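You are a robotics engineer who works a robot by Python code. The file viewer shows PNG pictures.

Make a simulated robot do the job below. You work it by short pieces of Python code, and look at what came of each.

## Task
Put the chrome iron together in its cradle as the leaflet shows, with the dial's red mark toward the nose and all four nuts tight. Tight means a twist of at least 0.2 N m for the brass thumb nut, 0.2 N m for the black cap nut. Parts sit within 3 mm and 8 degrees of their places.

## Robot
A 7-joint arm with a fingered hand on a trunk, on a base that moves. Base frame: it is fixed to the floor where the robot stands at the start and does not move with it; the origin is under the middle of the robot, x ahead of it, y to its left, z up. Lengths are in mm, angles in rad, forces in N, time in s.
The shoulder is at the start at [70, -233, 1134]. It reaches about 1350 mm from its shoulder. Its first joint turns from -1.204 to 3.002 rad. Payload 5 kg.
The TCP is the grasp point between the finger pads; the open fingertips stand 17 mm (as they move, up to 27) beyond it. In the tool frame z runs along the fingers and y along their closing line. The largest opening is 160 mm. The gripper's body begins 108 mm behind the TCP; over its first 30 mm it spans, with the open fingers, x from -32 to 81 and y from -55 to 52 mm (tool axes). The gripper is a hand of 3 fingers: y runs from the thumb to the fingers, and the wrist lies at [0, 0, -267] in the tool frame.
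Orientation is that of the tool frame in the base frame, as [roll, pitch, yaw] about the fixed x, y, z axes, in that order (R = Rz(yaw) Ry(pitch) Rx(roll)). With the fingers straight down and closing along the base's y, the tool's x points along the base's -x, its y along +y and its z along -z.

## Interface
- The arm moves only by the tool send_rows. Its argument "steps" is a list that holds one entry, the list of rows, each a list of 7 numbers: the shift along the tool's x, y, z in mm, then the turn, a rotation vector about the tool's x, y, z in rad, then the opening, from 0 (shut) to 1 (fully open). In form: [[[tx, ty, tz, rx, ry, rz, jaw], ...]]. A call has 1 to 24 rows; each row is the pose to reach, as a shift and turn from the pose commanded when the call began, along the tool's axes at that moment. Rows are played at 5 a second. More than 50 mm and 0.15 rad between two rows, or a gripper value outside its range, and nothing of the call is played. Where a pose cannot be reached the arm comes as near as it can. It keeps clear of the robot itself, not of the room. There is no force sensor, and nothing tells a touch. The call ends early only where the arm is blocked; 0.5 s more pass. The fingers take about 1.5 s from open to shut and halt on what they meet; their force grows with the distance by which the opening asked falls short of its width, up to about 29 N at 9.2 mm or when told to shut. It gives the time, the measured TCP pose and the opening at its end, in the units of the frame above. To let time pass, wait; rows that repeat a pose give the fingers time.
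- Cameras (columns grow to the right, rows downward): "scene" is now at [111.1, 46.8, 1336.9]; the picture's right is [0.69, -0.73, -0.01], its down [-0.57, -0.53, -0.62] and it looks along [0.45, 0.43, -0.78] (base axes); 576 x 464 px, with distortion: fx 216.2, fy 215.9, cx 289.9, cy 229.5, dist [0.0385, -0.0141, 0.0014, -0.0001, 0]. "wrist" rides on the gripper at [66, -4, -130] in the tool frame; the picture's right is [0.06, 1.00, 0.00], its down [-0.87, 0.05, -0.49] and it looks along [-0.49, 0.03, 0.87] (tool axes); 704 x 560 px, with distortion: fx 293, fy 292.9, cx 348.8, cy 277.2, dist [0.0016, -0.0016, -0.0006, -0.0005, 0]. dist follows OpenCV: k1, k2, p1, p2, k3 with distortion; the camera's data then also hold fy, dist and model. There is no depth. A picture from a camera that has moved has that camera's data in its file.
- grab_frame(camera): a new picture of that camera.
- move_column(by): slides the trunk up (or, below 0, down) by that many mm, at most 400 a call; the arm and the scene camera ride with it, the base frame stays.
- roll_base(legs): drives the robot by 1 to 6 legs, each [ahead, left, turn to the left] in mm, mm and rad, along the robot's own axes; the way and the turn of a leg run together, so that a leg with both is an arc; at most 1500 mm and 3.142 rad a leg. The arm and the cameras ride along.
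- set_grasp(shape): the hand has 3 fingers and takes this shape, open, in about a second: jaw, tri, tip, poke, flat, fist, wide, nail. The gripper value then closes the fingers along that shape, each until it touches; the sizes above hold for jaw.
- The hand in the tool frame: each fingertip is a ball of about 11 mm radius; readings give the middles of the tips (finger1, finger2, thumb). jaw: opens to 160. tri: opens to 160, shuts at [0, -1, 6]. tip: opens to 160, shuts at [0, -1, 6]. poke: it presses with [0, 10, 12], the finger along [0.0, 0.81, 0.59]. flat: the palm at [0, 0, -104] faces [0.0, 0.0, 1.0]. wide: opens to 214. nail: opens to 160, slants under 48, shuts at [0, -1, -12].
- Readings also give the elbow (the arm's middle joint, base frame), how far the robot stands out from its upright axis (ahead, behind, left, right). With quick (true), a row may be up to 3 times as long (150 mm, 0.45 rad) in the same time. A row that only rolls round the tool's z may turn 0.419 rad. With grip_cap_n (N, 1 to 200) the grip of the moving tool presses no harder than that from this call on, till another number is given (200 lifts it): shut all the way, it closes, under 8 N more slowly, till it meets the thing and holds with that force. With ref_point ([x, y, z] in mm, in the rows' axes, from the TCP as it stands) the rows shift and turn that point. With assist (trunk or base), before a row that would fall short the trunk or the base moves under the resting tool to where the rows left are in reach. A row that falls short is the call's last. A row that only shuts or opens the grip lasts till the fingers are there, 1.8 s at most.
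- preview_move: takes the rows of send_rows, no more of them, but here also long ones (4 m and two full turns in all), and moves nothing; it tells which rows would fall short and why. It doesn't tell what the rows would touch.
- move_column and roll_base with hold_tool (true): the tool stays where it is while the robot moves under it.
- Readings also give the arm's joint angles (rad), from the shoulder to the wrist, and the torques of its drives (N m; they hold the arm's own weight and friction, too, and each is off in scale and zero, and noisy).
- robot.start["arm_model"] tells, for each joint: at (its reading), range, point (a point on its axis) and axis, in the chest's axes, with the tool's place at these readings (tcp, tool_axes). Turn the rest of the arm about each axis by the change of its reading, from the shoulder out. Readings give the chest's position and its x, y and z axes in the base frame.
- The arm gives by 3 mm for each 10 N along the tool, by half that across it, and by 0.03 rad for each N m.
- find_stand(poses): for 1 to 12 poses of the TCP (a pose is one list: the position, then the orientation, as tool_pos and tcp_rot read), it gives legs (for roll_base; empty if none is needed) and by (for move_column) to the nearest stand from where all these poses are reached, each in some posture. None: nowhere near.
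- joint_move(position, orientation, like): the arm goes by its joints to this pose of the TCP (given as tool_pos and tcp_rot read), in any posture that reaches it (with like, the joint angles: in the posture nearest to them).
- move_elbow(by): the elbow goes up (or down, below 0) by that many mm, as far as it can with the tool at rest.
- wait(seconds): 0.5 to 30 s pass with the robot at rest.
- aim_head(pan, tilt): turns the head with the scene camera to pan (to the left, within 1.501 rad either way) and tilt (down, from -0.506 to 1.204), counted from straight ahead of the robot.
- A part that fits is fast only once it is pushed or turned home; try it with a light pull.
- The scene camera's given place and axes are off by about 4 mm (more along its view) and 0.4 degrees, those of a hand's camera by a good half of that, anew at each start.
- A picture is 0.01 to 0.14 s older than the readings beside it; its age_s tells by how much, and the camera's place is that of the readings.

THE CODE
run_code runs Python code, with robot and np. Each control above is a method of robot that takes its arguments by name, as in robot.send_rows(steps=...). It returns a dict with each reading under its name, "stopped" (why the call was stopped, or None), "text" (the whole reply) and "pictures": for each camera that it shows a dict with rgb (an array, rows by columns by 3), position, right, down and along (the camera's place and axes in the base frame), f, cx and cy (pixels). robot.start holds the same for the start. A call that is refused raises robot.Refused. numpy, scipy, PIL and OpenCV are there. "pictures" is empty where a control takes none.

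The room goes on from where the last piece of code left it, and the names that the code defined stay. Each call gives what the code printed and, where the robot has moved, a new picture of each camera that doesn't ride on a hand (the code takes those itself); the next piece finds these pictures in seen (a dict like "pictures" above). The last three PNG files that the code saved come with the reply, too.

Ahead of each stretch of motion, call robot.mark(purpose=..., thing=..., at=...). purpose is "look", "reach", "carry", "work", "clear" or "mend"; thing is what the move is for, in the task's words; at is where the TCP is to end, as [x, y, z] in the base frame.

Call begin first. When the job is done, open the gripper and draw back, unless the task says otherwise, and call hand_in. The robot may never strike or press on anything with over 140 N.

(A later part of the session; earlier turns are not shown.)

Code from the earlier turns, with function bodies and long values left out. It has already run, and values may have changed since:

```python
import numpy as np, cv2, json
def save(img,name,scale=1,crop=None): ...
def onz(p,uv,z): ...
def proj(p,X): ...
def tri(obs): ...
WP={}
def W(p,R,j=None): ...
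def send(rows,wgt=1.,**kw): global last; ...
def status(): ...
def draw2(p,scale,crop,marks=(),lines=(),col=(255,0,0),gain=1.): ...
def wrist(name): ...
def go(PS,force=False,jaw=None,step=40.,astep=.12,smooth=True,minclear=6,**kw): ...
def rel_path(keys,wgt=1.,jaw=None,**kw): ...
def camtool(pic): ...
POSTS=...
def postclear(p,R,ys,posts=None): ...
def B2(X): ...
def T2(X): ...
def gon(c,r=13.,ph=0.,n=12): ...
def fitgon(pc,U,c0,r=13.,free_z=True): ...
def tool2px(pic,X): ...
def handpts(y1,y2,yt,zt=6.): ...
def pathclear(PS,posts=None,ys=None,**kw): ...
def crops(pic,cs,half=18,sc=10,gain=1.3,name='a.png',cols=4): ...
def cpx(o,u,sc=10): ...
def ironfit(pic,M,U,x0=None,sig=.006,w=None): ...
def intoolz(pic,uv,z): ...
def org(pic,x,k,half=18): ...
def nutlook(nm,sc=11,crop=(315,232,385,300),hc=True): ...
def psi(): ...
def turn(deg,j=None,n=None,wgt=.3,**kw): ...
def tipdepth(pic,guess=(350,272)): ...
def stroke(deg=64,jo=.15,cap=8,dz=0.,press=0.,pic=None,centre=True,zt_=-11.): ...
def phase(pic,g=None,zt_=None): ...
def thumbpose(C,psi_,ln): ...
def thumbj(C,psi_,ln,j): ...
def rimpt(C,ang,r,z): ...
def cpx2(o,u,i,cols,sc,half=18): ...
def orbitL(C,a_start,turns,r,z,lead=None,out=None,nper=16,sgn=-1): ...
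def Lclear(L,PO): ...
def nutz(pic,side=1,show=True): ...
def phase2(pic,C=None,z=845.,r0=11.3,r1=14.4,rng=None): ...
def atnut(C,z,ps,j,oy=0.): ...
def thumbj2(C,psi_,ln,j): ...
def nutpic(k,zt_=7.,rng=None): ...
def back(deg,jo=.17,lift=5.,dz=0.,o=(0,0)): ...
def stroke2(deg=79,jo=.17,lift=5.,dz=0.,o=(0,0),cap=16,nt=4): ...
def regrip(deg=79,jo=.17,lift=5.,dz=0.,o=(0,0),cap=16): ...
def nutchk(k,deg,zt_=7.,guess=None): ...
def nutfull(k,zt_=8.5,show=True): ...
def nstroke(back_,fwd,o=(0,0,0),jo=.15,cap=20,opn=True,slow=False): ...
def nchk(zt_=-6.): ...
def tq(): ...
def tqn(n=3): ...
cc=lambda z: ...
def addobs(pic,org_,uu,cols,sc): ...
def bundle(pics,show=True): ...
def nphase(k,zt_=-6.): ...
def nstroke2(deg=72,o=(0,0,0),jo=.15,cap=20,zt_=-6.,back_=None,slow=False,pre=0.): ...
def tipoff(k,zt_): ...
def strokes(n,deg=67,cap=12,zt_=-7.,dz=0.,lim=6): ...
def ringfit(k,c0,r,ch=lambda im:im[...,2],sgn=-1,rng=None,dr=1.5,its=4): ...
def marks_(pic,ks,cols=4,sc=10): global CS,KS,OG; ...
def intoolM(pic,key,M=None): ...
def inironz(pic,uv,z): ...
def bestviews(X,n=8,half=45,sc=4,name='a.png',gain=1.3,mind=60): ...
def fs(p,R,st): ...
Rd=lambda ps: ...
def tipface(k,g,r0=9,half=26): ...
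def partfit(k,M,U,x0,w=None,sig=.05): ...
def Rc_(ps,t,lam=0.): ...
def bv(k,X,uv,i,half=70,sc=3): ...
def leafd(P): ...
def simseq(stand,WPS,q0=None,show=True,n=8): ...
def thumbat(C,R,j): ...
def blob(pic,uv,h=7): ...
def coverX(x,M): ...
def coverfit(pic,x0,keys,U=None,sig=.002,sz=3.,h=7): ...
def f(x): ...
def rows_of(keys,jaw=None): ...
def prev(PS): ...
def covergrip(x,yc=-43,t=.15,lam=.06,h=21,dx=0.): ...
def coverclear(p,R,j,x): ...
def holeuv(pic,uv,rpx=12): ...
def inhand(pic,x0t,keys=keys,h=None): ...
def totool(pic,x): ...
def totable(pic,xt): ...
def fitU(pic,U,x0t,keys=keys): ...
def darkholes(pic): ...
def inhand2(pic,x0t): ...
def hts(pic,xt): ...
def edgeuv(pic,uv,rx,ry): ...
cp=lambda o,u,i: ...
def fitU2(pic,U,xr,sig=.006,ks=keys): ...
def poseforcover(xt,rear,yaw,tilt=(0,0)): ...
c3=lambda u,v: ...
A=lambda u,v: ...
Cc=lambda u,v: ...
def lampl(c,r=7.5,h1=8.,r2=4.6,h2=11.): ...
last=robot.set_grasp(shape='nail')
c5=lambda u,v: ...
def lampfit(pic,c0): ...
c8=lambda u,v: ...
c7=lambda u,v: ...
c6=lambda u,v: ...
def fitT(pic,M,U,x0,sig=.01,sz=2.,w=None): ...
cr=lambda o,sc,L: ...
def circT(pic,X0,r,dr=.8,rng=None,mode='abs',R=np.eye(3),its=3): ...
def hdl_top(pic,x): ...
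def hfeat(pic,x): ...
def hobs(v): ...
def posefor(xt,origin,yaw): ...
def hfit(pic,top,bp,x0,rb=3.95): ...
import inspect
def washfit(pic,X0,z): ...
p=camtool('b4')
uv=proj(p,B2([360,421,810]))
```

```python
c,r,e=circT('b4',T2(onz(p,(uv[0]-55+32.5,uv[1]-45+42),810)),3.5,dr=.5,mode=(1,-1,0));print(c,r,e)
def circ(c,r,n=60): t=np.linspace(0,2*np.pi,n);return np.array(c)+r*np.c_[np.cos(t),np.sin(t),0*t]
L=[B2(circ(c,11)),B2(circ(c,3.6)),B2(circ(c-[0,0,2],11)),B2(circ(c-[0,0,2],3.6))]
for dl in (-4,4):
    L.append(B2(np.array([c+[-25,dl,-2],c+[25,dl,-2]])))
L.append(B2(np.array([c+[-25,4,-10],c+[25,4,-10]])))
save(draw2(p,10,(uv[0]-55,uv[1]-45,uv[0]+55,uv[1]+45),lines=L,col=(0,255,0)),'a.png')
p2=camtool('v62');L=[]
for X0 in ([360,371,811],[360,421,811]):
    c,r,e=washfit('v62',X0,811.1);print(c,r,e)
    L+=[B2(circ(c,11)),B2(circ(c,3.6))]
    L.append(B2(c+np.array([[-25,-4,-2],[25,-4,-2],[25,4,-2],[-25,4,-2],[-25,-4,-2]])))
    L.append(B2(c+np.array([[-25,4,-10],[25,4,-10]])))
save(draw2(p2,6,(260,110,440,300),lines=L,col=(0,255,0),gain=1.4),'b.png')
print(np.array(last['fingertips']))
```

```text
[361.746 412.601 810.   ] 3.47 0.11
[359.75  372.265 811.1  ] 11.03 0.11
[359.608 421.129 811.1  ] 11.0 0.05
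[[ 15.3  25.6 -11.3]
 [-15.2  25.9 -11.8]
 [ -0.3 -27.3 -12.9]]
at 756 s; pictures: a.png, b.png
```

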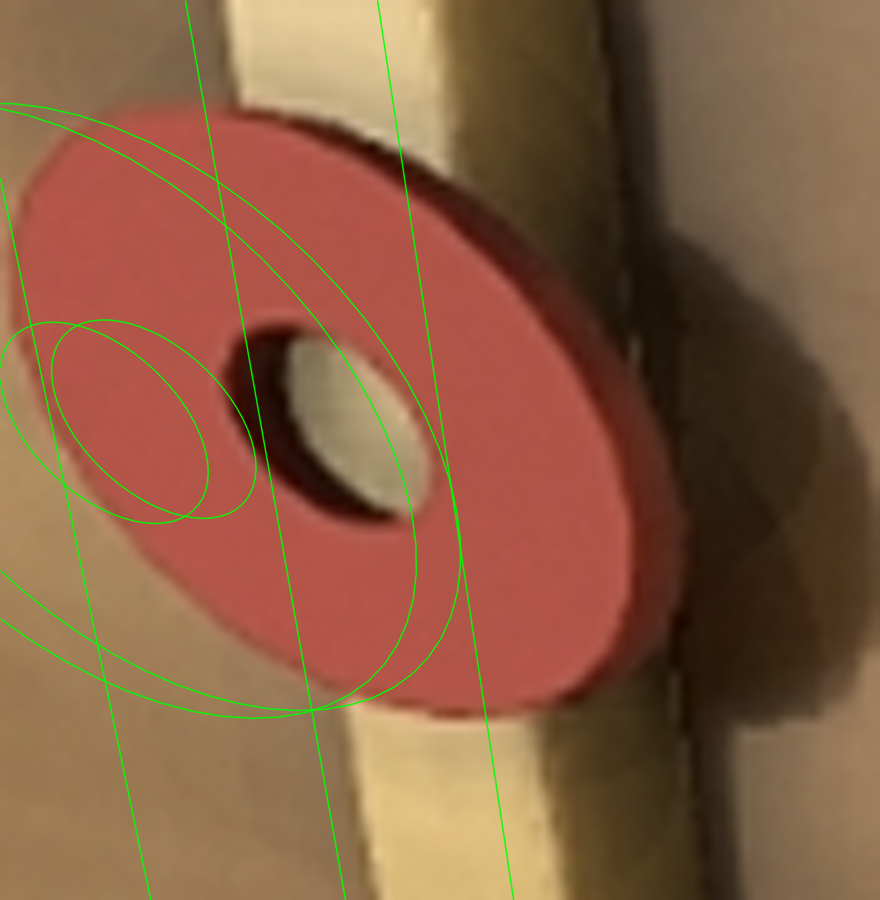

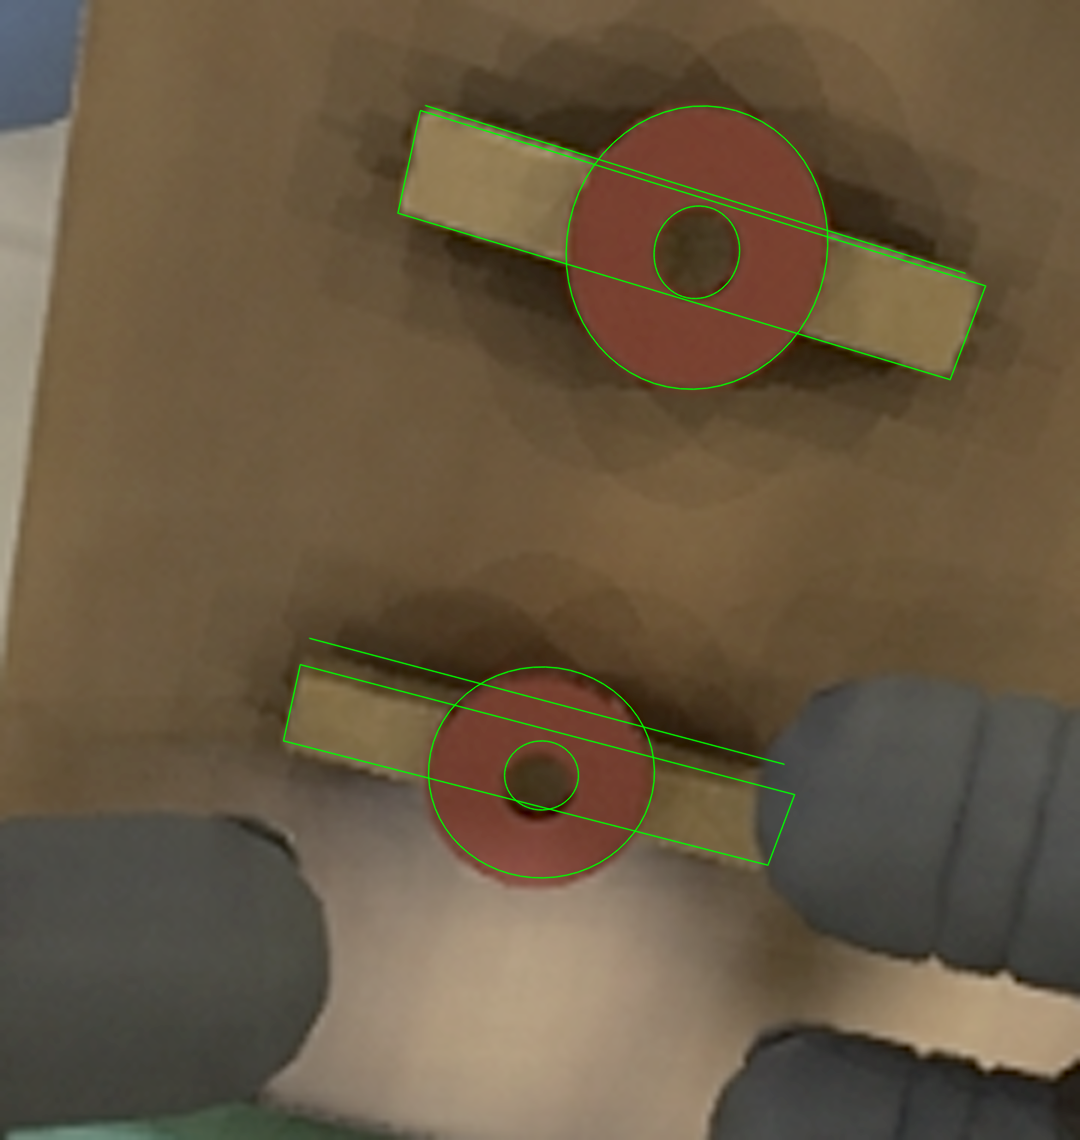

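```python
c,r,e=circT('b4',T2(onz(p,(32.5,uv[1]-45+42),810)),3.6,dr=.5,mode=(1,-1,0));print(c,r,e)
L=[B2(circ(c,11)),B2(circ(c,3.6)),B2(circ(c-[0,0,2.4],11)),B2(circ(c-[0,0,2.4],3.6))]
for dl in (-4,4):
    L.append(B2(np.array([c+[-24,dl,-2.4],c+[24,dl,-2.4]])))
L.append(B2(np.array([c+[-24,4,-10.4],c+[24,4,-10.4]])))
save(draw2(p,10,(0,uv[1]-45,uv[0]+55,uv[1]+45),lines=L,col=(0,255,0)),'a.png')
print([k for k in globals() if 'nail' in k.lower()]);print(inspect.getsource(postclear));print(POSTS)
print(list(WP.keys())[-80:])
```

```text
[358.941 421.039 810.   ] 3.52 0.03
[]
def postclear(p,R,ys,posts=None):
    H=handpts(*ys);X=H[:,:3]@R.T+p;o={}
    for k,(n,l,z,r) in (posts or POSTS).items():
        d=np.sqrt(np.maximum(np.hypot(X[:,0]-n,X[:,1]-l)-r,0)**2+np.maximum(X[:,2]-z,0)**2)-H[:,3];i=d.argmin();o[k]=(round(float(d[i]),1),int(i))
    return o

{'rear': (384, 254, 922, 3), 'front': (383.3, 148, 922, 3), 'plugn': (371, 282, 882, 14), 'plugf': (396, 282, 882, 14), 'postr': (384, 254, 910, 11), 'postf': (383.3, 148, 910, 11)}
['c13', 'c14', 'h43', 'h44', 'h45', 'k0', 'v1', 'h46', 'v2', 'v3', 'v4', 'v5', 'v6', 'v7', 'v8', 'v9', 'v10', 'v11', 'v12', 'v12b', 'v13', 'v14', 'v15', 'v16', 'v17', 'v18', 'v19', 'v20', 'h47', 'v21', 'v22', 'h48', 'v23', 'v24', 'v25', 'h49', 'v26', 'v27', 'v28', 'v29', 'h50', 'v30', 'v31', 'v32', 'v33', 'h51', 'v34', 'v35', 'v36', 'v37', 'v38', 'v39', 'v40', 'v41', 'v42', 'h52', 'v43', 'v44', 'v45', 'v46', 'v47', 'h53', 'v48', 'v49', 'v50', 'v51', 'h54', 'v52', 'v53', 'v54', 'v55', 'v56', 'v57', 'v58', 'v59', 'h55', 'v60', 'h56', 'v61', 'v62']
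at 756 s; pictures: a.png
```

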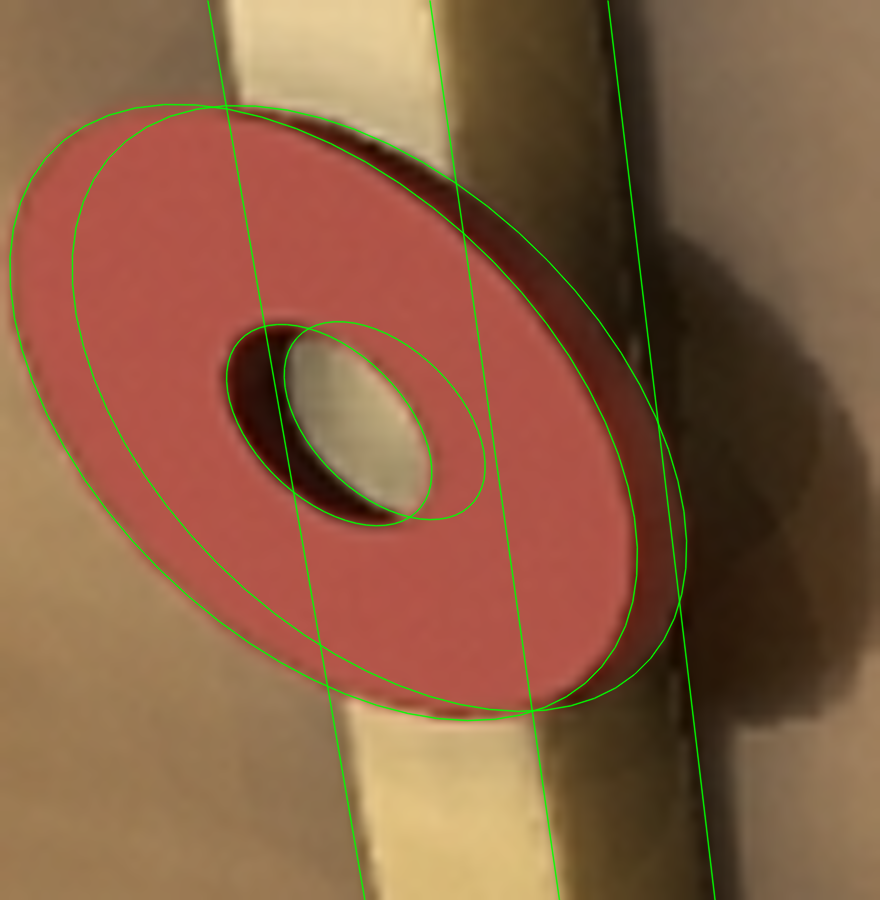

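```python
robot.mark(purpose='reach',thing='red washer',at=B2([357.6,378.5,808.6]).tolist())
rel_path([((-0.6,4.5,-12),(0,0,np.radians(2.5))),((-0.9,6.9,-21),(0,0,np.radians(4))),((-0.9,6.9,-25.5),(0,0,np.radians(4)))])
p=wrist('v63');save(p['rgb'],'a.png',5,(240,170,460,380))
c,r,e=ringfit('v63',[-7.5,0,2.3],11) if False else (0,0,0)
```

```text
t 757.0 tcp [356.2 377.7 813.3] z [ 0.004  0.001 -1.   ] y [0.961 0.276 0.005] meas-cmd [ 0.7 -0.3  0.1] [ 0.4 -4.5  2.9] open 30.5 
   q [2.403, 0.157, -1.628, 2.3, -1.009, 0.634, 2.752] tq [33.43, 8.95, 13.05, -9.57, 0.11, -0.25, -0.02] clear 85
at 757 s; pictures: scene, a.png
```

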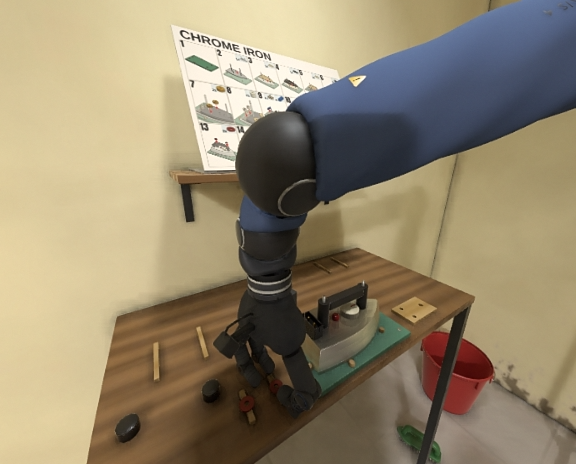

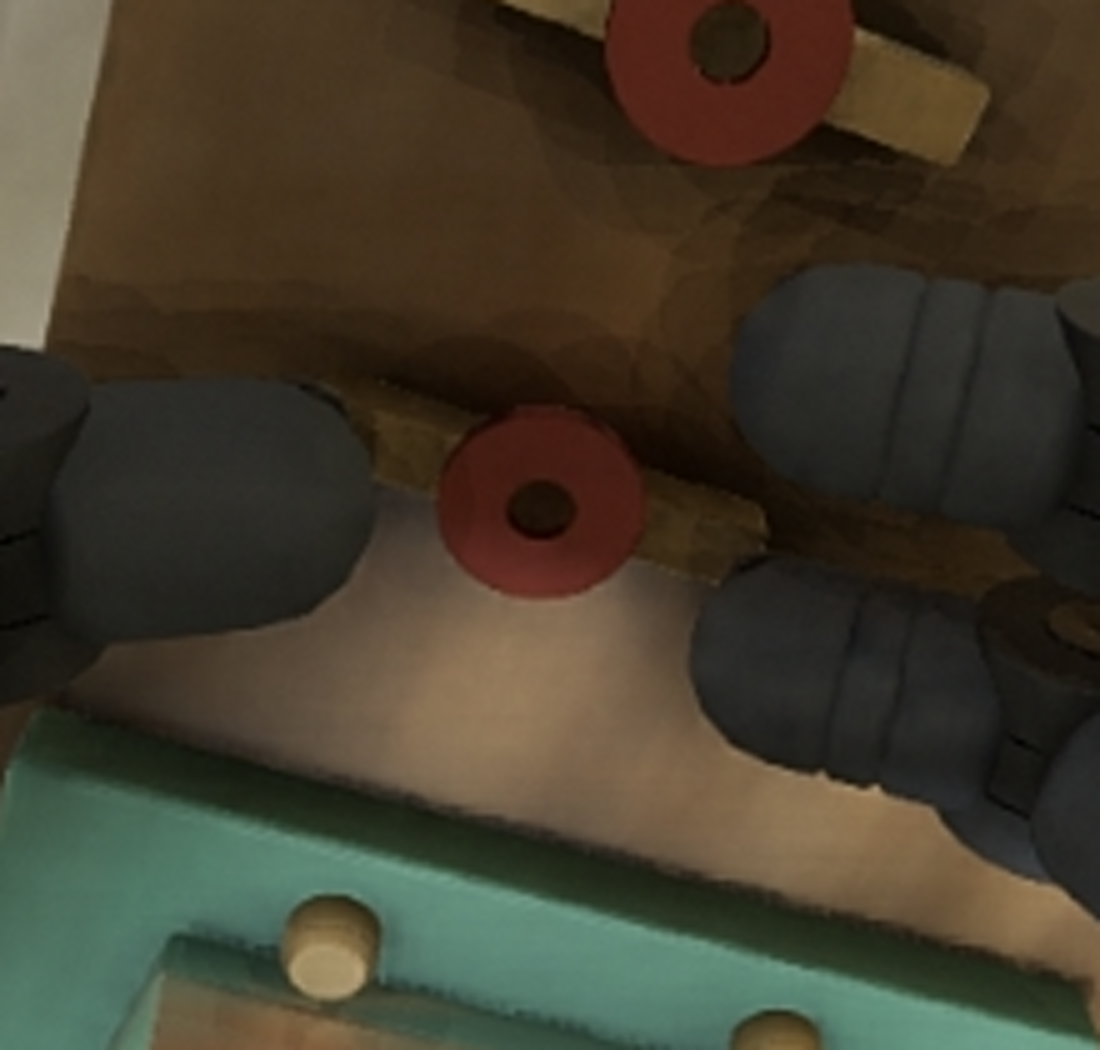

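```python
chR=lambda im:im[...,0]-im[...,1]
for z in (1,2,3,4,5):
    print(z,ringfit('v63',[-7.5,0,z],11,ch=chR,sgn=-1,rng=np.r_[80:281:4.]),ringfit('v63',[-7.5,0,z],3.55,ch=chR,sgn=1,dr=.8),ringfit('v63',[-7.5,0,z],11,ch=chR,sgn=-1))
# far washer too
for z in (1,2,3,4): print(z,ringfit('v63',[40,14,z],11,ch=chR,sgn=-1))
print(WP['v63']['tips'])
```

```text
1 (array([-6.905,  0.653,  1.   ]), np.float64(10.79)) (array([-6.874,  0.621,  1.   ]), np.float64(3.41)) (array([-6.745,  0.667,  1.   ]), np.float64(10.88))
2 (array([-7.448,  0.685,  2.   ]), np.float64(10.87)) (array([-7.419,  0.651,  2.   ]), np.float64(3.44)) (array([-7.288,  0.7  ,  2.   ]), np.float64(10.96))
3 (array([-7.992,  0.717,  3.   ]), np.float64(10.95)) (array([-7.964,  0.682,  3.   ]), np.float64(3.46)) (array([-7.831,  0.732,  3.   ]), np.float64(11.04))
4 (array([-8.536,  0.749,  4.   ]), np.float64(11.03)) (array([-8.507,  0.713,  4.   ]), np.float64(3.49)) (array([-8.374,  0.764,  4.   ]), np.float64(11.12))
5 (array([-9.081,  0.781,  5.   ]), np.float64(11.11)) (array([-9.043,  0.746,  5.   ]), np.float64(3.51)) (array([-8.917,  0.796,  5.   ]), np.float64(11.21))
1 (array([40.749, 14.119,  1.   ]), np.float64(10.89))
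2 (array([40.563, 14.252,  2.   ]), np.float64(10.97))
3 (array([40.376, 14.385,  3.   ]), np.float64(11.05))
4 (array([40.19 , 14.518,  4.   ]), np.float64(11.14))
[[ 15.3  25.6 -11.3]
 [-15.2  25.9 -11.8]
 [ -0.3 -27.3 -12.9]]
at 757 s; pictures: none, as the robot has not moved
```

```python
send([[-0.3,0.6,4,0,0,0,.17],[-0.3,0.6,6.2,0,0,0,.16]]);status()
p=wrist('v64');print(p['tips']);save(p['rgb'],'a.png',6,(260,200,440,350))
for z in (-4,-3,-2):
    print(z,ringfit('v64',[-7.5,0,z],11,ch=chR,sgn=-1,rng=np.r_[80:281:4.]),ringfit('v64',[-7.5,0,z],3.55,ch=chR,sgn=1,dr=.8),ringfit('v64',[-7.5,0,z],11,ch=chR,sgn=-1),ringfit('v64',[40,14,z],11,ch=chR,sgn=-1))
```

```text
t 757.8 tcp [355.9 377.1 806. ] z [ 0.004  0.001 -1.   ] y [0.961 0.276 0.005] meas-cmd [-0.3 -0.7 -0.8] [ 0.8 -4.4  2.7] open 26.8 
   q [2.395, 0.152, -1.632, 2.304, -1.007, 0.621, 2.756] tq [33.46, 9.83, 13.07, -8.67, -0.12, -0.08, -0.14] clear 78 
[[ 14.6  22.5 -12. ]
 [-15.   23.1 -11.4]
 [ -0.2 -24.3 -13.8]]
-4 (array([-7.641, -0.183, -4.   ]), np.float64(10.95)) (array([-7.714, -0.093, -4.   ]), np.float64(3.43)) (array([-7.495, -0.164, -4.   ]), np.float64(11.04)) (array([40.528, 13.434, -4.   ]), np.float64(11.0))
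-3 (array([-8.213, -0.157, -3.   ]), np.float64(11.03)) (array([-8.285, -0.065, -3.   ]), np.float64(3.45)) (array([-8.065, -0.138, -3.   ]), np.float64(11.12)) (array([40.333, 13.567, -3.   ]), np.float64(11.09))
-2 (array([-8.785, -0.13 , -2.   ]), np.float64(11.12)) (array([-8.857, -0.038, -2.   ]), np.float64(3.48)) (array([-8.635, -0.111, -2.   ]), np.float64(11.21)) (array([40.138, 13.7  , -2.   ]), np.float64(11.18))
at 758 s; pictures: scene, a.png
```

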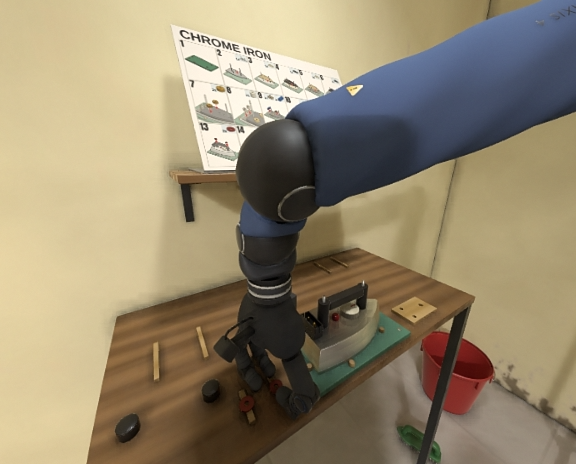

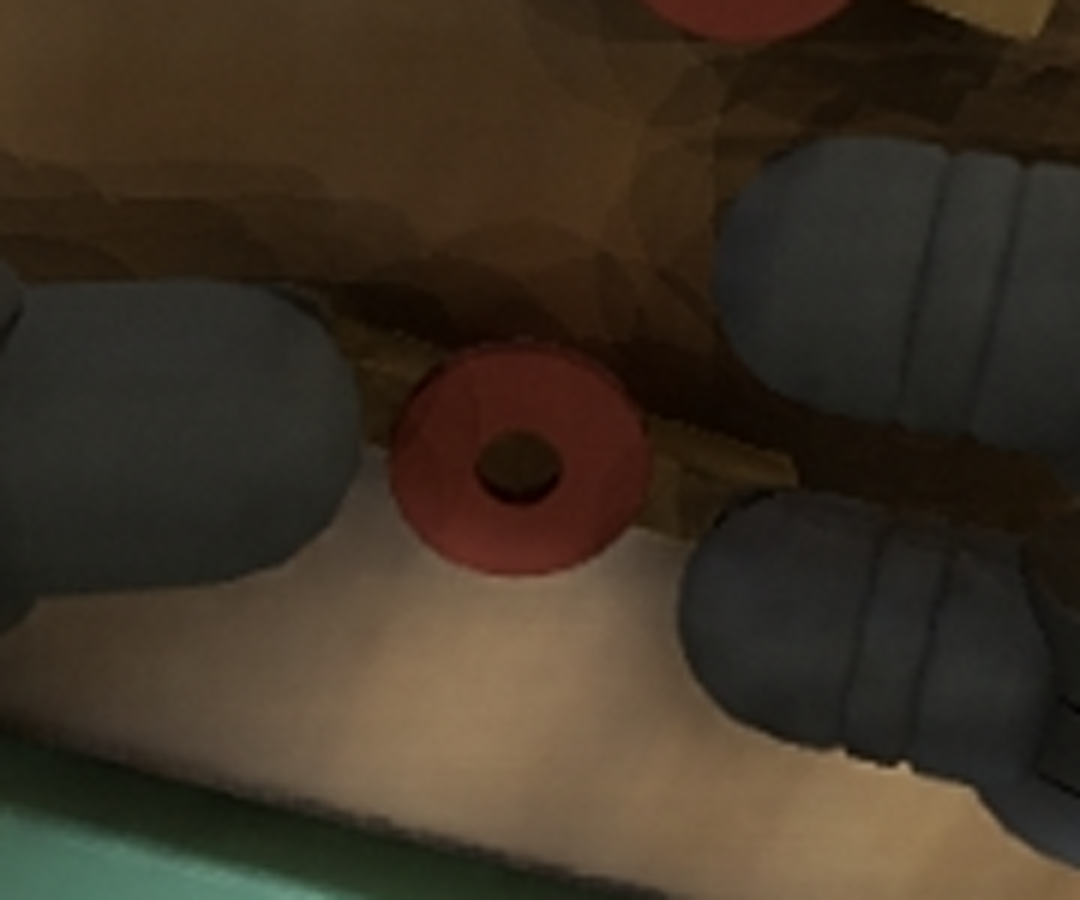

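```python
send([[0,0,0,0,0,0,.03]]*4,grip_cap_n=5);status()
p=wrist('v65');print(p['tips']);save(p['rgb'],'a.png',6,(260,200,440,350))
for z in (-5,-4,-3):
    print(z,ringfit('v65',[-7.5,0,z],3.55,ch=chR,sgn=1,dr=.8),ringfit('v65',[40,14,z],11,ch=chR,sgn=-1))
```

```text
t 759.1 tcp [355.8 377.  806.1] z [ 0.004  0.001 -1.   ] y [0.961 0.276 0.005] meas-cmd [-0.3 -0.7 -0.6] [ 0.8 -4.3  2.5] open 13.4 
   q [2.395, 0.152, -1.632, 2.304, -1.007, 0.621, 2.756] tq [33.78, 8.57, 13.45, -8.62, -0.04, -0.09, 0.0] clear 78 
[[ 14.6  15.1 -13.5]
 [-14.7  18.4 -11.8]
 [ -0.2 -17.4 -13.9]]
-5 (array([-7.02 ,  0.838, -5.   ]), np.float64(3.4)) (array([40.8 , 13.32, -5.  ]), np.float64(10.92))
-4 (array([-7.589,  0.874, -4.   ]), np.float64(3.42)) (array([40.605, 13.453, -4.   ]), np.float64(11.01))
-3 (array([-8.159,  0.908, -3.   ]), np.float64(3.45)) (array([40.41 , 13.586, -3.   ]), np.float64(11.09))
at 759 s; pictures: scene, a.png
```

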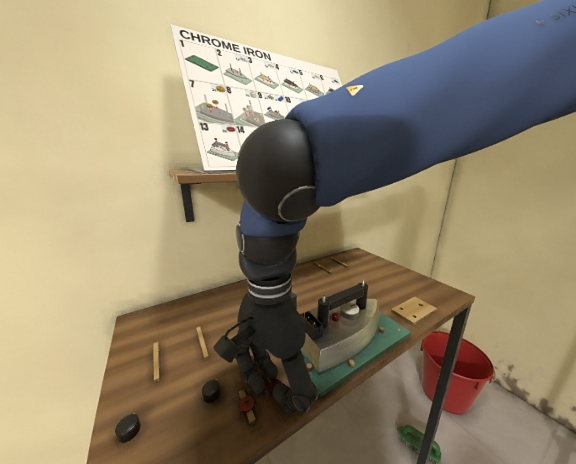

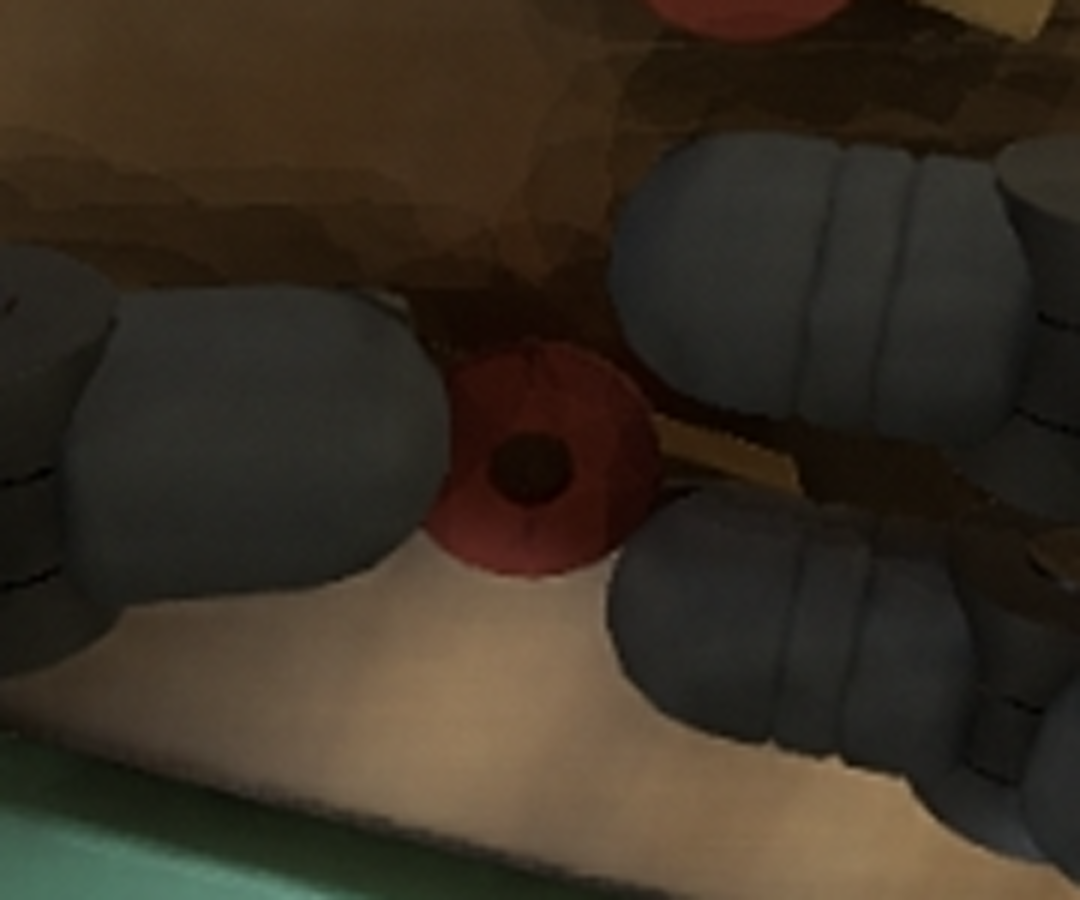

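```python
robot.mark(purpose='carry',thing='red washer',at=B2([381,156,930]).tolist())
rel_path([((0,0,4),),((0,0,12),),((0,0,22),),((0,0,34),)])
p=wrist('v66');print(p['tips']);save(p['rgb'],'a.png',6,(260,200,440,350))
for z in (-4,-3,-2):
    print(z,ringfit('v66',[-7.5,0,z],3.55,ch=chR,sgn=1,dr=.8))
```

```text
t 760.4 tcp [355.9 378.4 840.4] z [ 0.004  0.001 -1.   ] y [0.961 0.276 0.005] meas-cmd [-0.2  0.6 -0.3] [ 0.8 -4.   2.3] open 12.9 
   q [2.436, 0.175, -1.607, 2.274, -1.019, 0.693, 2.731] tq [31.98, 8.08, 12.2, -11.07, -0.2, -0.17, -0.15] clear 112 
[[ 16.   13.4 -12.6]
 [-14.7  18.4 -11.8]
 [ -0.2 -17.4 -13.9]]
-4 (array([-6.96 ,  0.658, -4.   ]), np.float64(3.96))
-3 (array([-7.525,  0.692, -3.   ]), np.float64(3.99))
-2 (array([-8.09 ,  0.727, -2.   ]), np.float64(4.02))
at 760 s; pictures: scene, a.png
```

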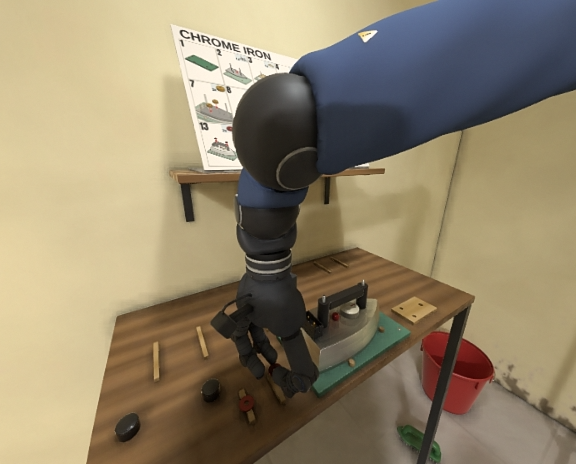

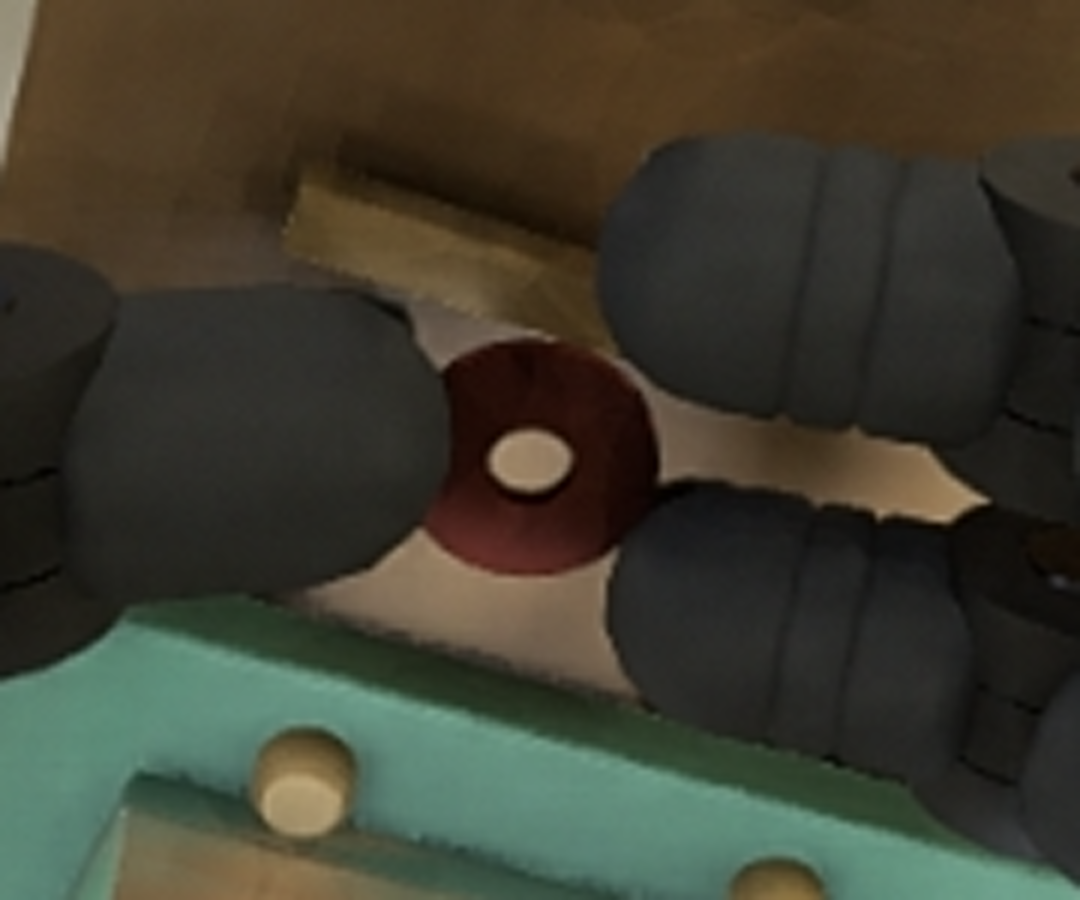

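```python
PS=[W([358,372,900],Rd(16)),W([366,335,942],Rd(16)),W([378,230,948],Rd(16)),W([380.6,165,944],Rd(16)),W([380.6,155,932],Rd(16))]
L=pathclear(PS,ys=(13.5,18.4,17.4))
go(PS,step=35)
p=wrist('v67');print(p['tips']);save(p['rgb'],'a.png',6,(260,180,440,350))
```

```text
{'rear': (27.7, 0, 5), 'front': (16.8, 36, 8), 'postf': (24.4, 18, 8)}
rows 9 err 0.0 clear min 92 end 97 q end [ 2.55  0.38 -1.91  2.02 -1.2   0.83  2.09] | every row is in reach
rows 10 err 0.0 clear min 92 end 97 q end [ 2.55  0.38 -1.91  2.02 -1.2   0.83  2.09] | every row is in reach
t 762.8 tcp [380.6 154.  932.5] z [-0.002 -0.002 -1.   ] y [ 0.962  0.275 -0.003] meas-cmd [-0.2 -0.4  0.2] [-0.8 -1.6  1.3] open 12.6 
   q [2.552, 0.374, -1.906, 2.019, -1.21, 0.833, 2.087] tq [34.3, 0.94, 14.01, -11.83, -0.09, -0.1, -0.08] clear 96 
[[ 16.   13.4 -12.6]
 [-14.7  18.4 -11.8]
 [ -0.2 -17.4 -13.9]]
at 763 s; pictures: scene, a.png
```

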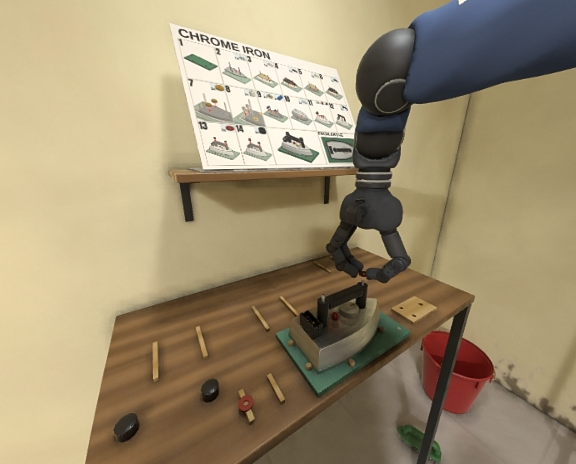

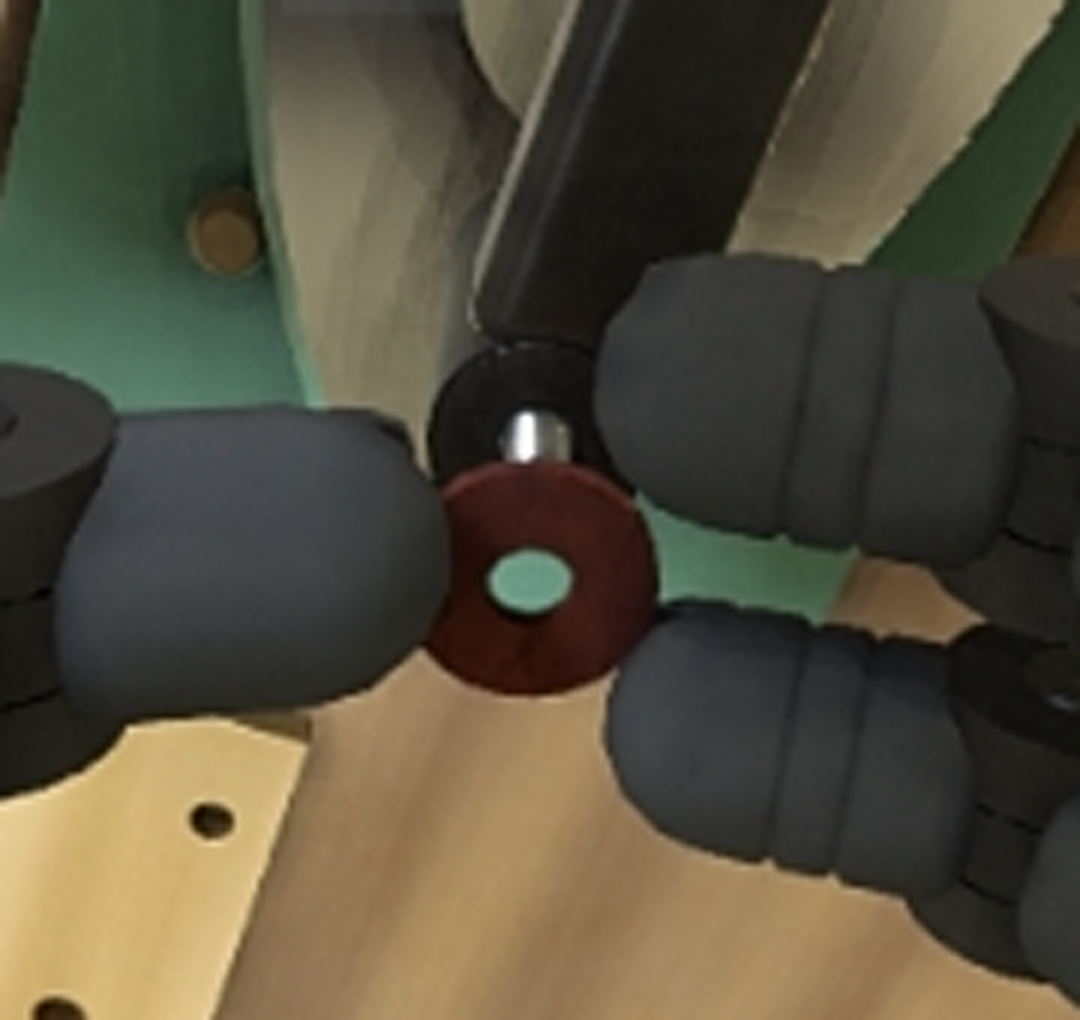

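```python
def tcirc(k,c,r): P=WP[k];return P['tp']+circ(c,r)@P['tR'].T
k='v67'
for z in (-4,-3.2):
    print('washer',ringfit(k,[-7.5,0.7,z],11,ch=chR,sgn=-1,rng=np.r_[-40:41:4.,130:220:4.]))
lum=lambda im:im.mean(2)
for z in (21.5,22.5,23.5):
    print('post',ringfit(k,[-7.5,0.7,z],10.8,ch=lum,sgn=1,rng=np.r_[-110:30:4.],dr=1.))
Lns=[tcirc(k,[-7.5,.7,22.5],10.8),tcirc(k,[-7.5,.7,22.5],3),tcirc(k,[-7.5,.7,10.5],3),tcirc(k,[-7.5,.7,-3.6],11),tcirc(k,[-7.5,.7,-3.6],3.55),tcirc(k,[-7.5,.7,-1.1],3.55)]
save(draw2(camtool(k),14,(320,228,382,302),lines=Lns,col=(0,255,0),gain=2),'a.png')
save(draw2(camtool(k),14,(320,228,382,302),gain=2.2),'b.png')
```

```text
washer (array([-6.806,  0.802, -4.   ]), np.float64(11.28))
washer (array([-7.257,  0.829, -3.2  ]), np.float64(11.35))
post (array([-6.037,  1.526, 21.5  ]), np.float64(10.94))
post (array([-6.503,  1.561, 22.5  ]), np.float64(11.02))
post (array([-6.969,  1.595, 23.5  ]), np.float64(11.09))
at 763 s; pictures: a.png, b.png
```

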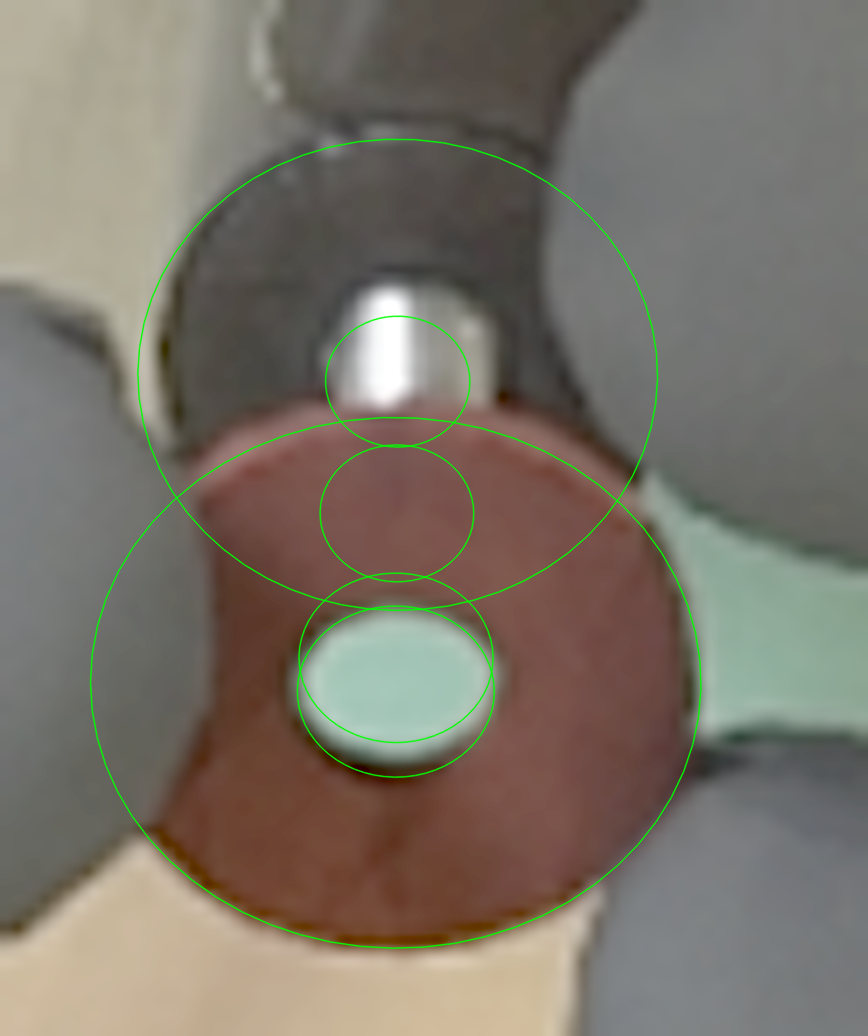

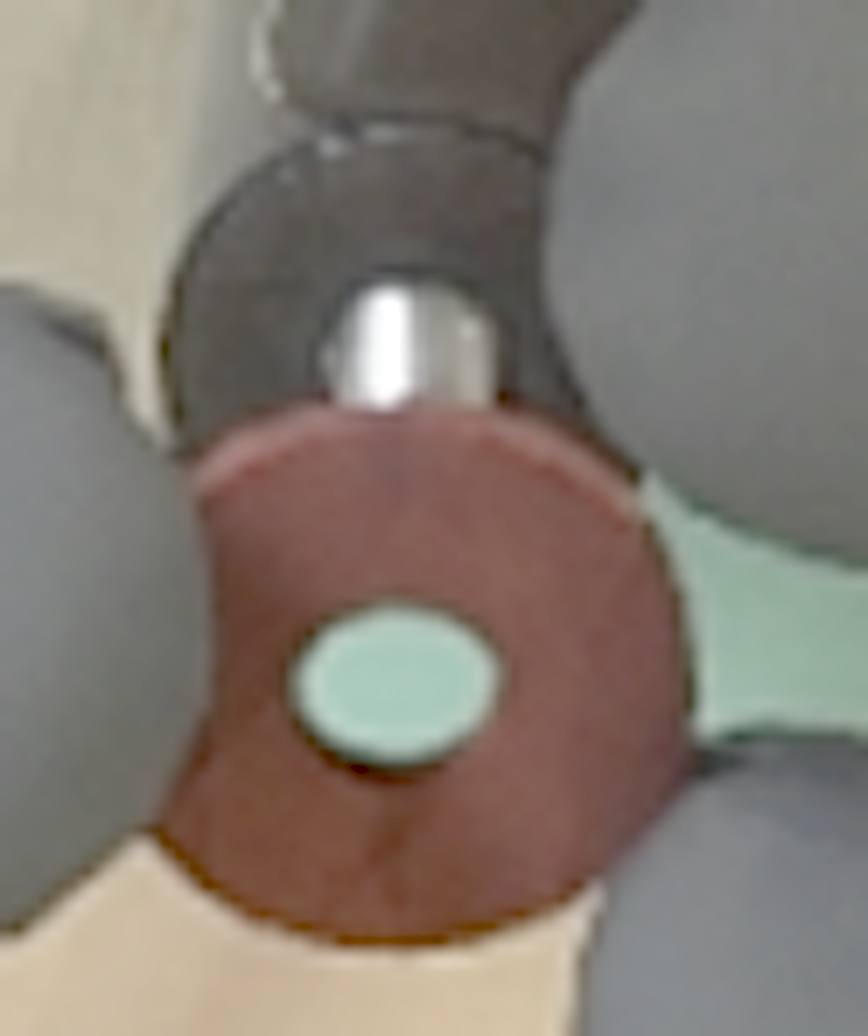

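```python
send([[0.6,0.7,5,0,0,0,.03],[0.6,0.7,9,0,0,0,.03]]);status()
k='v68';p=wrist(k)
Lns=[tcirc(k,[-7.5,.7,13.5],10.8),tcirc(k,[-7.5,.7,1.5],1.9),tcirc(k,[-7.5,.7,-3.6],11),tcirc(k,[-7.5,.7,-3.6],3.55)]
save(np.hstack([draw2(camtool(k),11,(320,235,382,302),lines=Lns,col=(0,255,0),gain=2),draw2(camtool(k),11,(320,235,382,302),gain=1.6)]),'a.png')
```

```text
t 763.5 tcp [381.6 154.3 922.9] z [-0.004 -0.004 -1.   ] y [ 0.962  0.274 -0.005] meas-cmd [ 0.3 -0.8 -0.3] [-3.2 -0.2  0.3] open 12.6 
   q [2.538, 0.374, -1.902, 2.032, -1.204, 0.815, 2.1] tq [37.06, 1.67, 14.45, -11.06, -0.01, -0.2, -0.02] clear 99
at 764 s; pictures: scene, a.png
```

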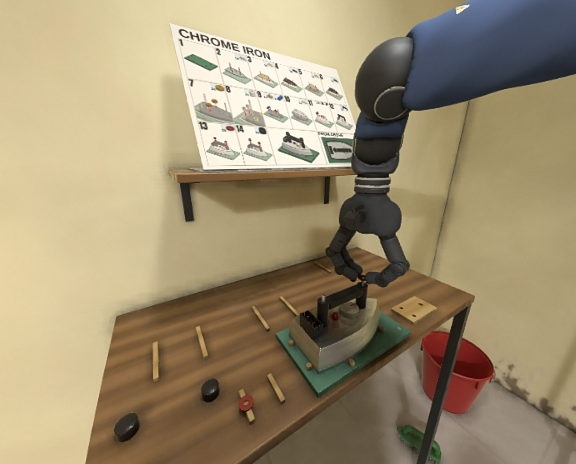

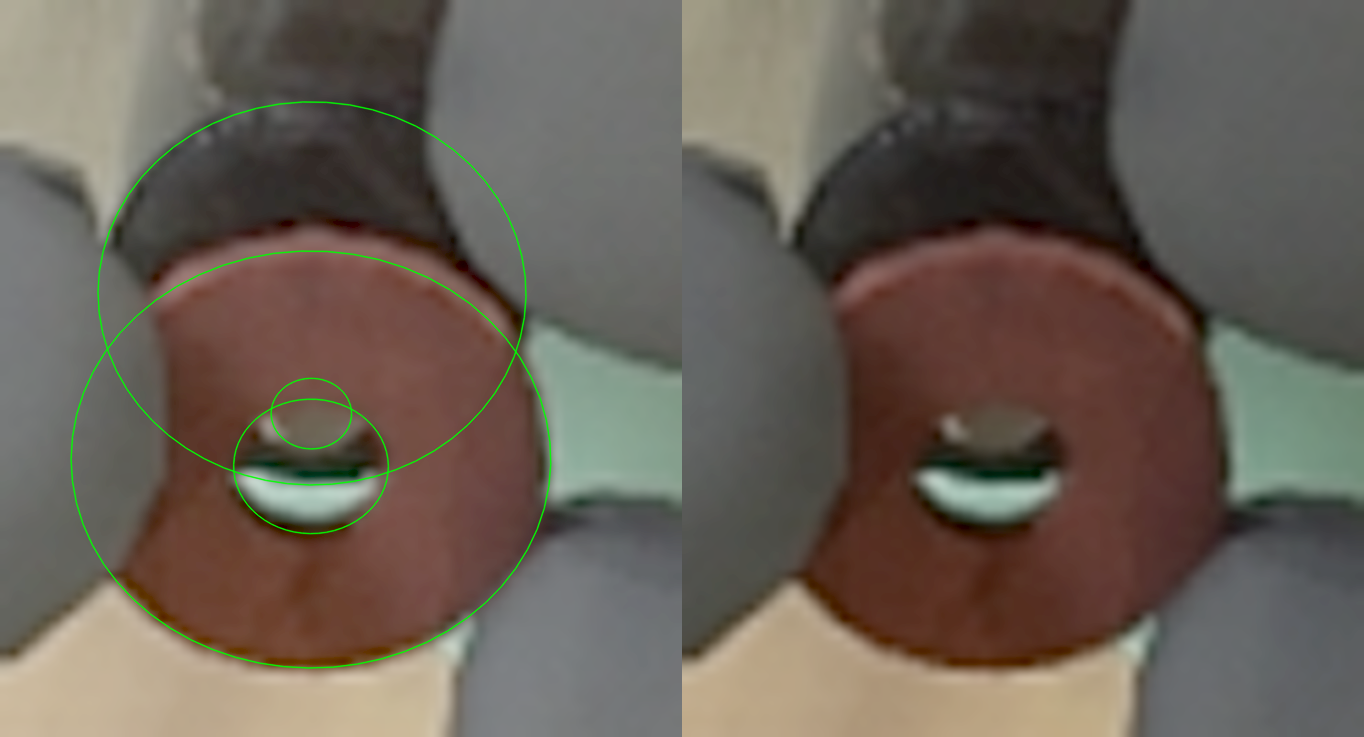

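```python
send([[0,0.3,4,0,0,0,.03],[0,0.3,9,0,0,0,.03],[0,0.3,13.5,0,0,0,.03]]);status()
k='v69';p=wrist(k);print(p['tips'])
Lns=[tcirc(k,[-7.5,.7,0],10.8),tcirc(k,[-7.5,.7,-12],1.9),tcirc(k,[-7.5,.7,-3.6],11),tcirc(k,[-7.5,.7,-3.6],3.55)]
save(np.hstack([draw2(camtool(k),11,(320,235,382,302),lines=Lns,col=(0,255,0),gain=2),draw2(camtool(k),11,(320,235,382,302),gain=1.6)]),'a.png')
```

```text
t 764.4 tcp [380.4 154.1 908.3] z [-0.004 -0.004 -1.   ] y [ 0.962  0.274 -0.005] meas-cmd [-1.1 -1.1 -1.3] [-3.  -0.2  0.4] open 10.6 
   q [2.519, 0.377, -1.901, 2.047, -1.196, 0.792, 2.117] tq [37.38, 0.93, 14.7, -11.03, 0.19, -0.11, -0.11] clear 103 
[[ 14.8  13.2 -12.7]
 [-14.7  17.  -11.4]
 [ -0.6 -17.5 -13. ]]
at 765 s; pictures: scene, a.png
```

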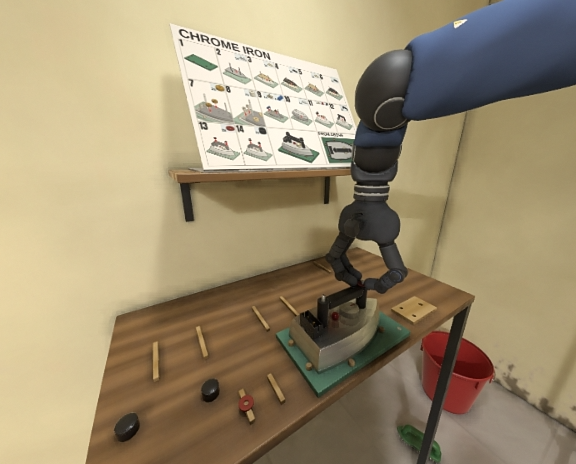

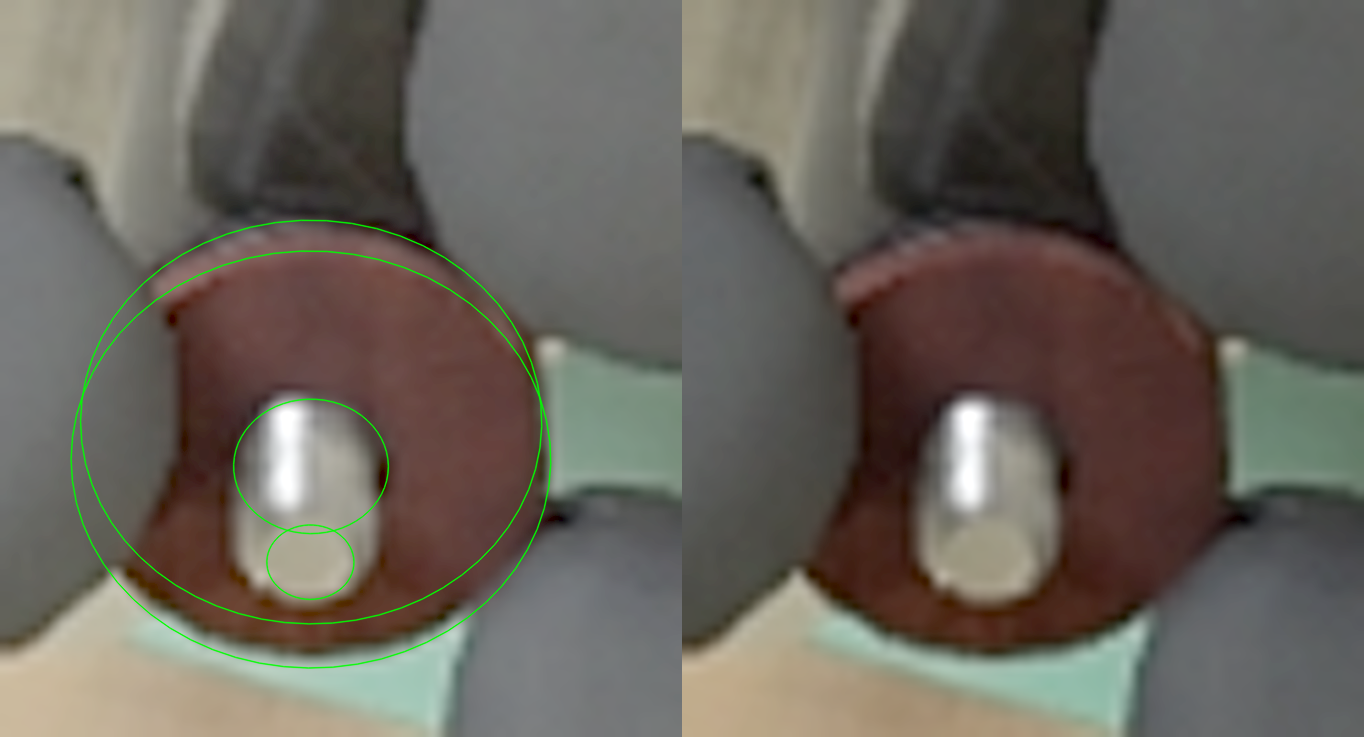

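```python
c,r,e=circT('v62',T2(onz(camtool('v62'),(822/1.6,140/1.6),815)),13.3,dr=1.);print(c,r,e)
POSTS['cap1']=(c[0]-2,c[1]-1,816,14)
PS=[W([381.5,155.2,912],Rd(16),.13),W([381.5,157,940],Rd(16),.17),W([378,230,950],Rd(16),.17),W([366,350,940],Rd(16),.17),W([358,420,880],Rd(16),.17),W([355.8,427.7,835],Rd(16),.17),W([355.8,427.7,812.5],Rd(16),.17)]
L=pathclear(PS,step=35)
print(postclear(np.array([355.8,427.7,806.]),Rd(16),(24.6,24.6,26)))
```

```text
[410.193 462.694 815.   ] 13.21 0.19
{'front': (8.1, 18, 0), 'postf': (6.0, 18, 0), 'cap1': (4.4, 3, 12)}
rows 13 err 0.0 clear min 84 end 84 q end [ 2.41  0.08 -1.56  2.28 -1.    0.65  2.85] | every row is in reach
{'rear': (137.1, 54), 'front': (240.0, 54), 'plugn': (108.3, 54), 'plugf': (114.3, 18), 'postr': (131.2, 54), 'postf': (233.3, 54), 'cap1': (-1.6, 4)}
at 765 s; pictures: scene
```

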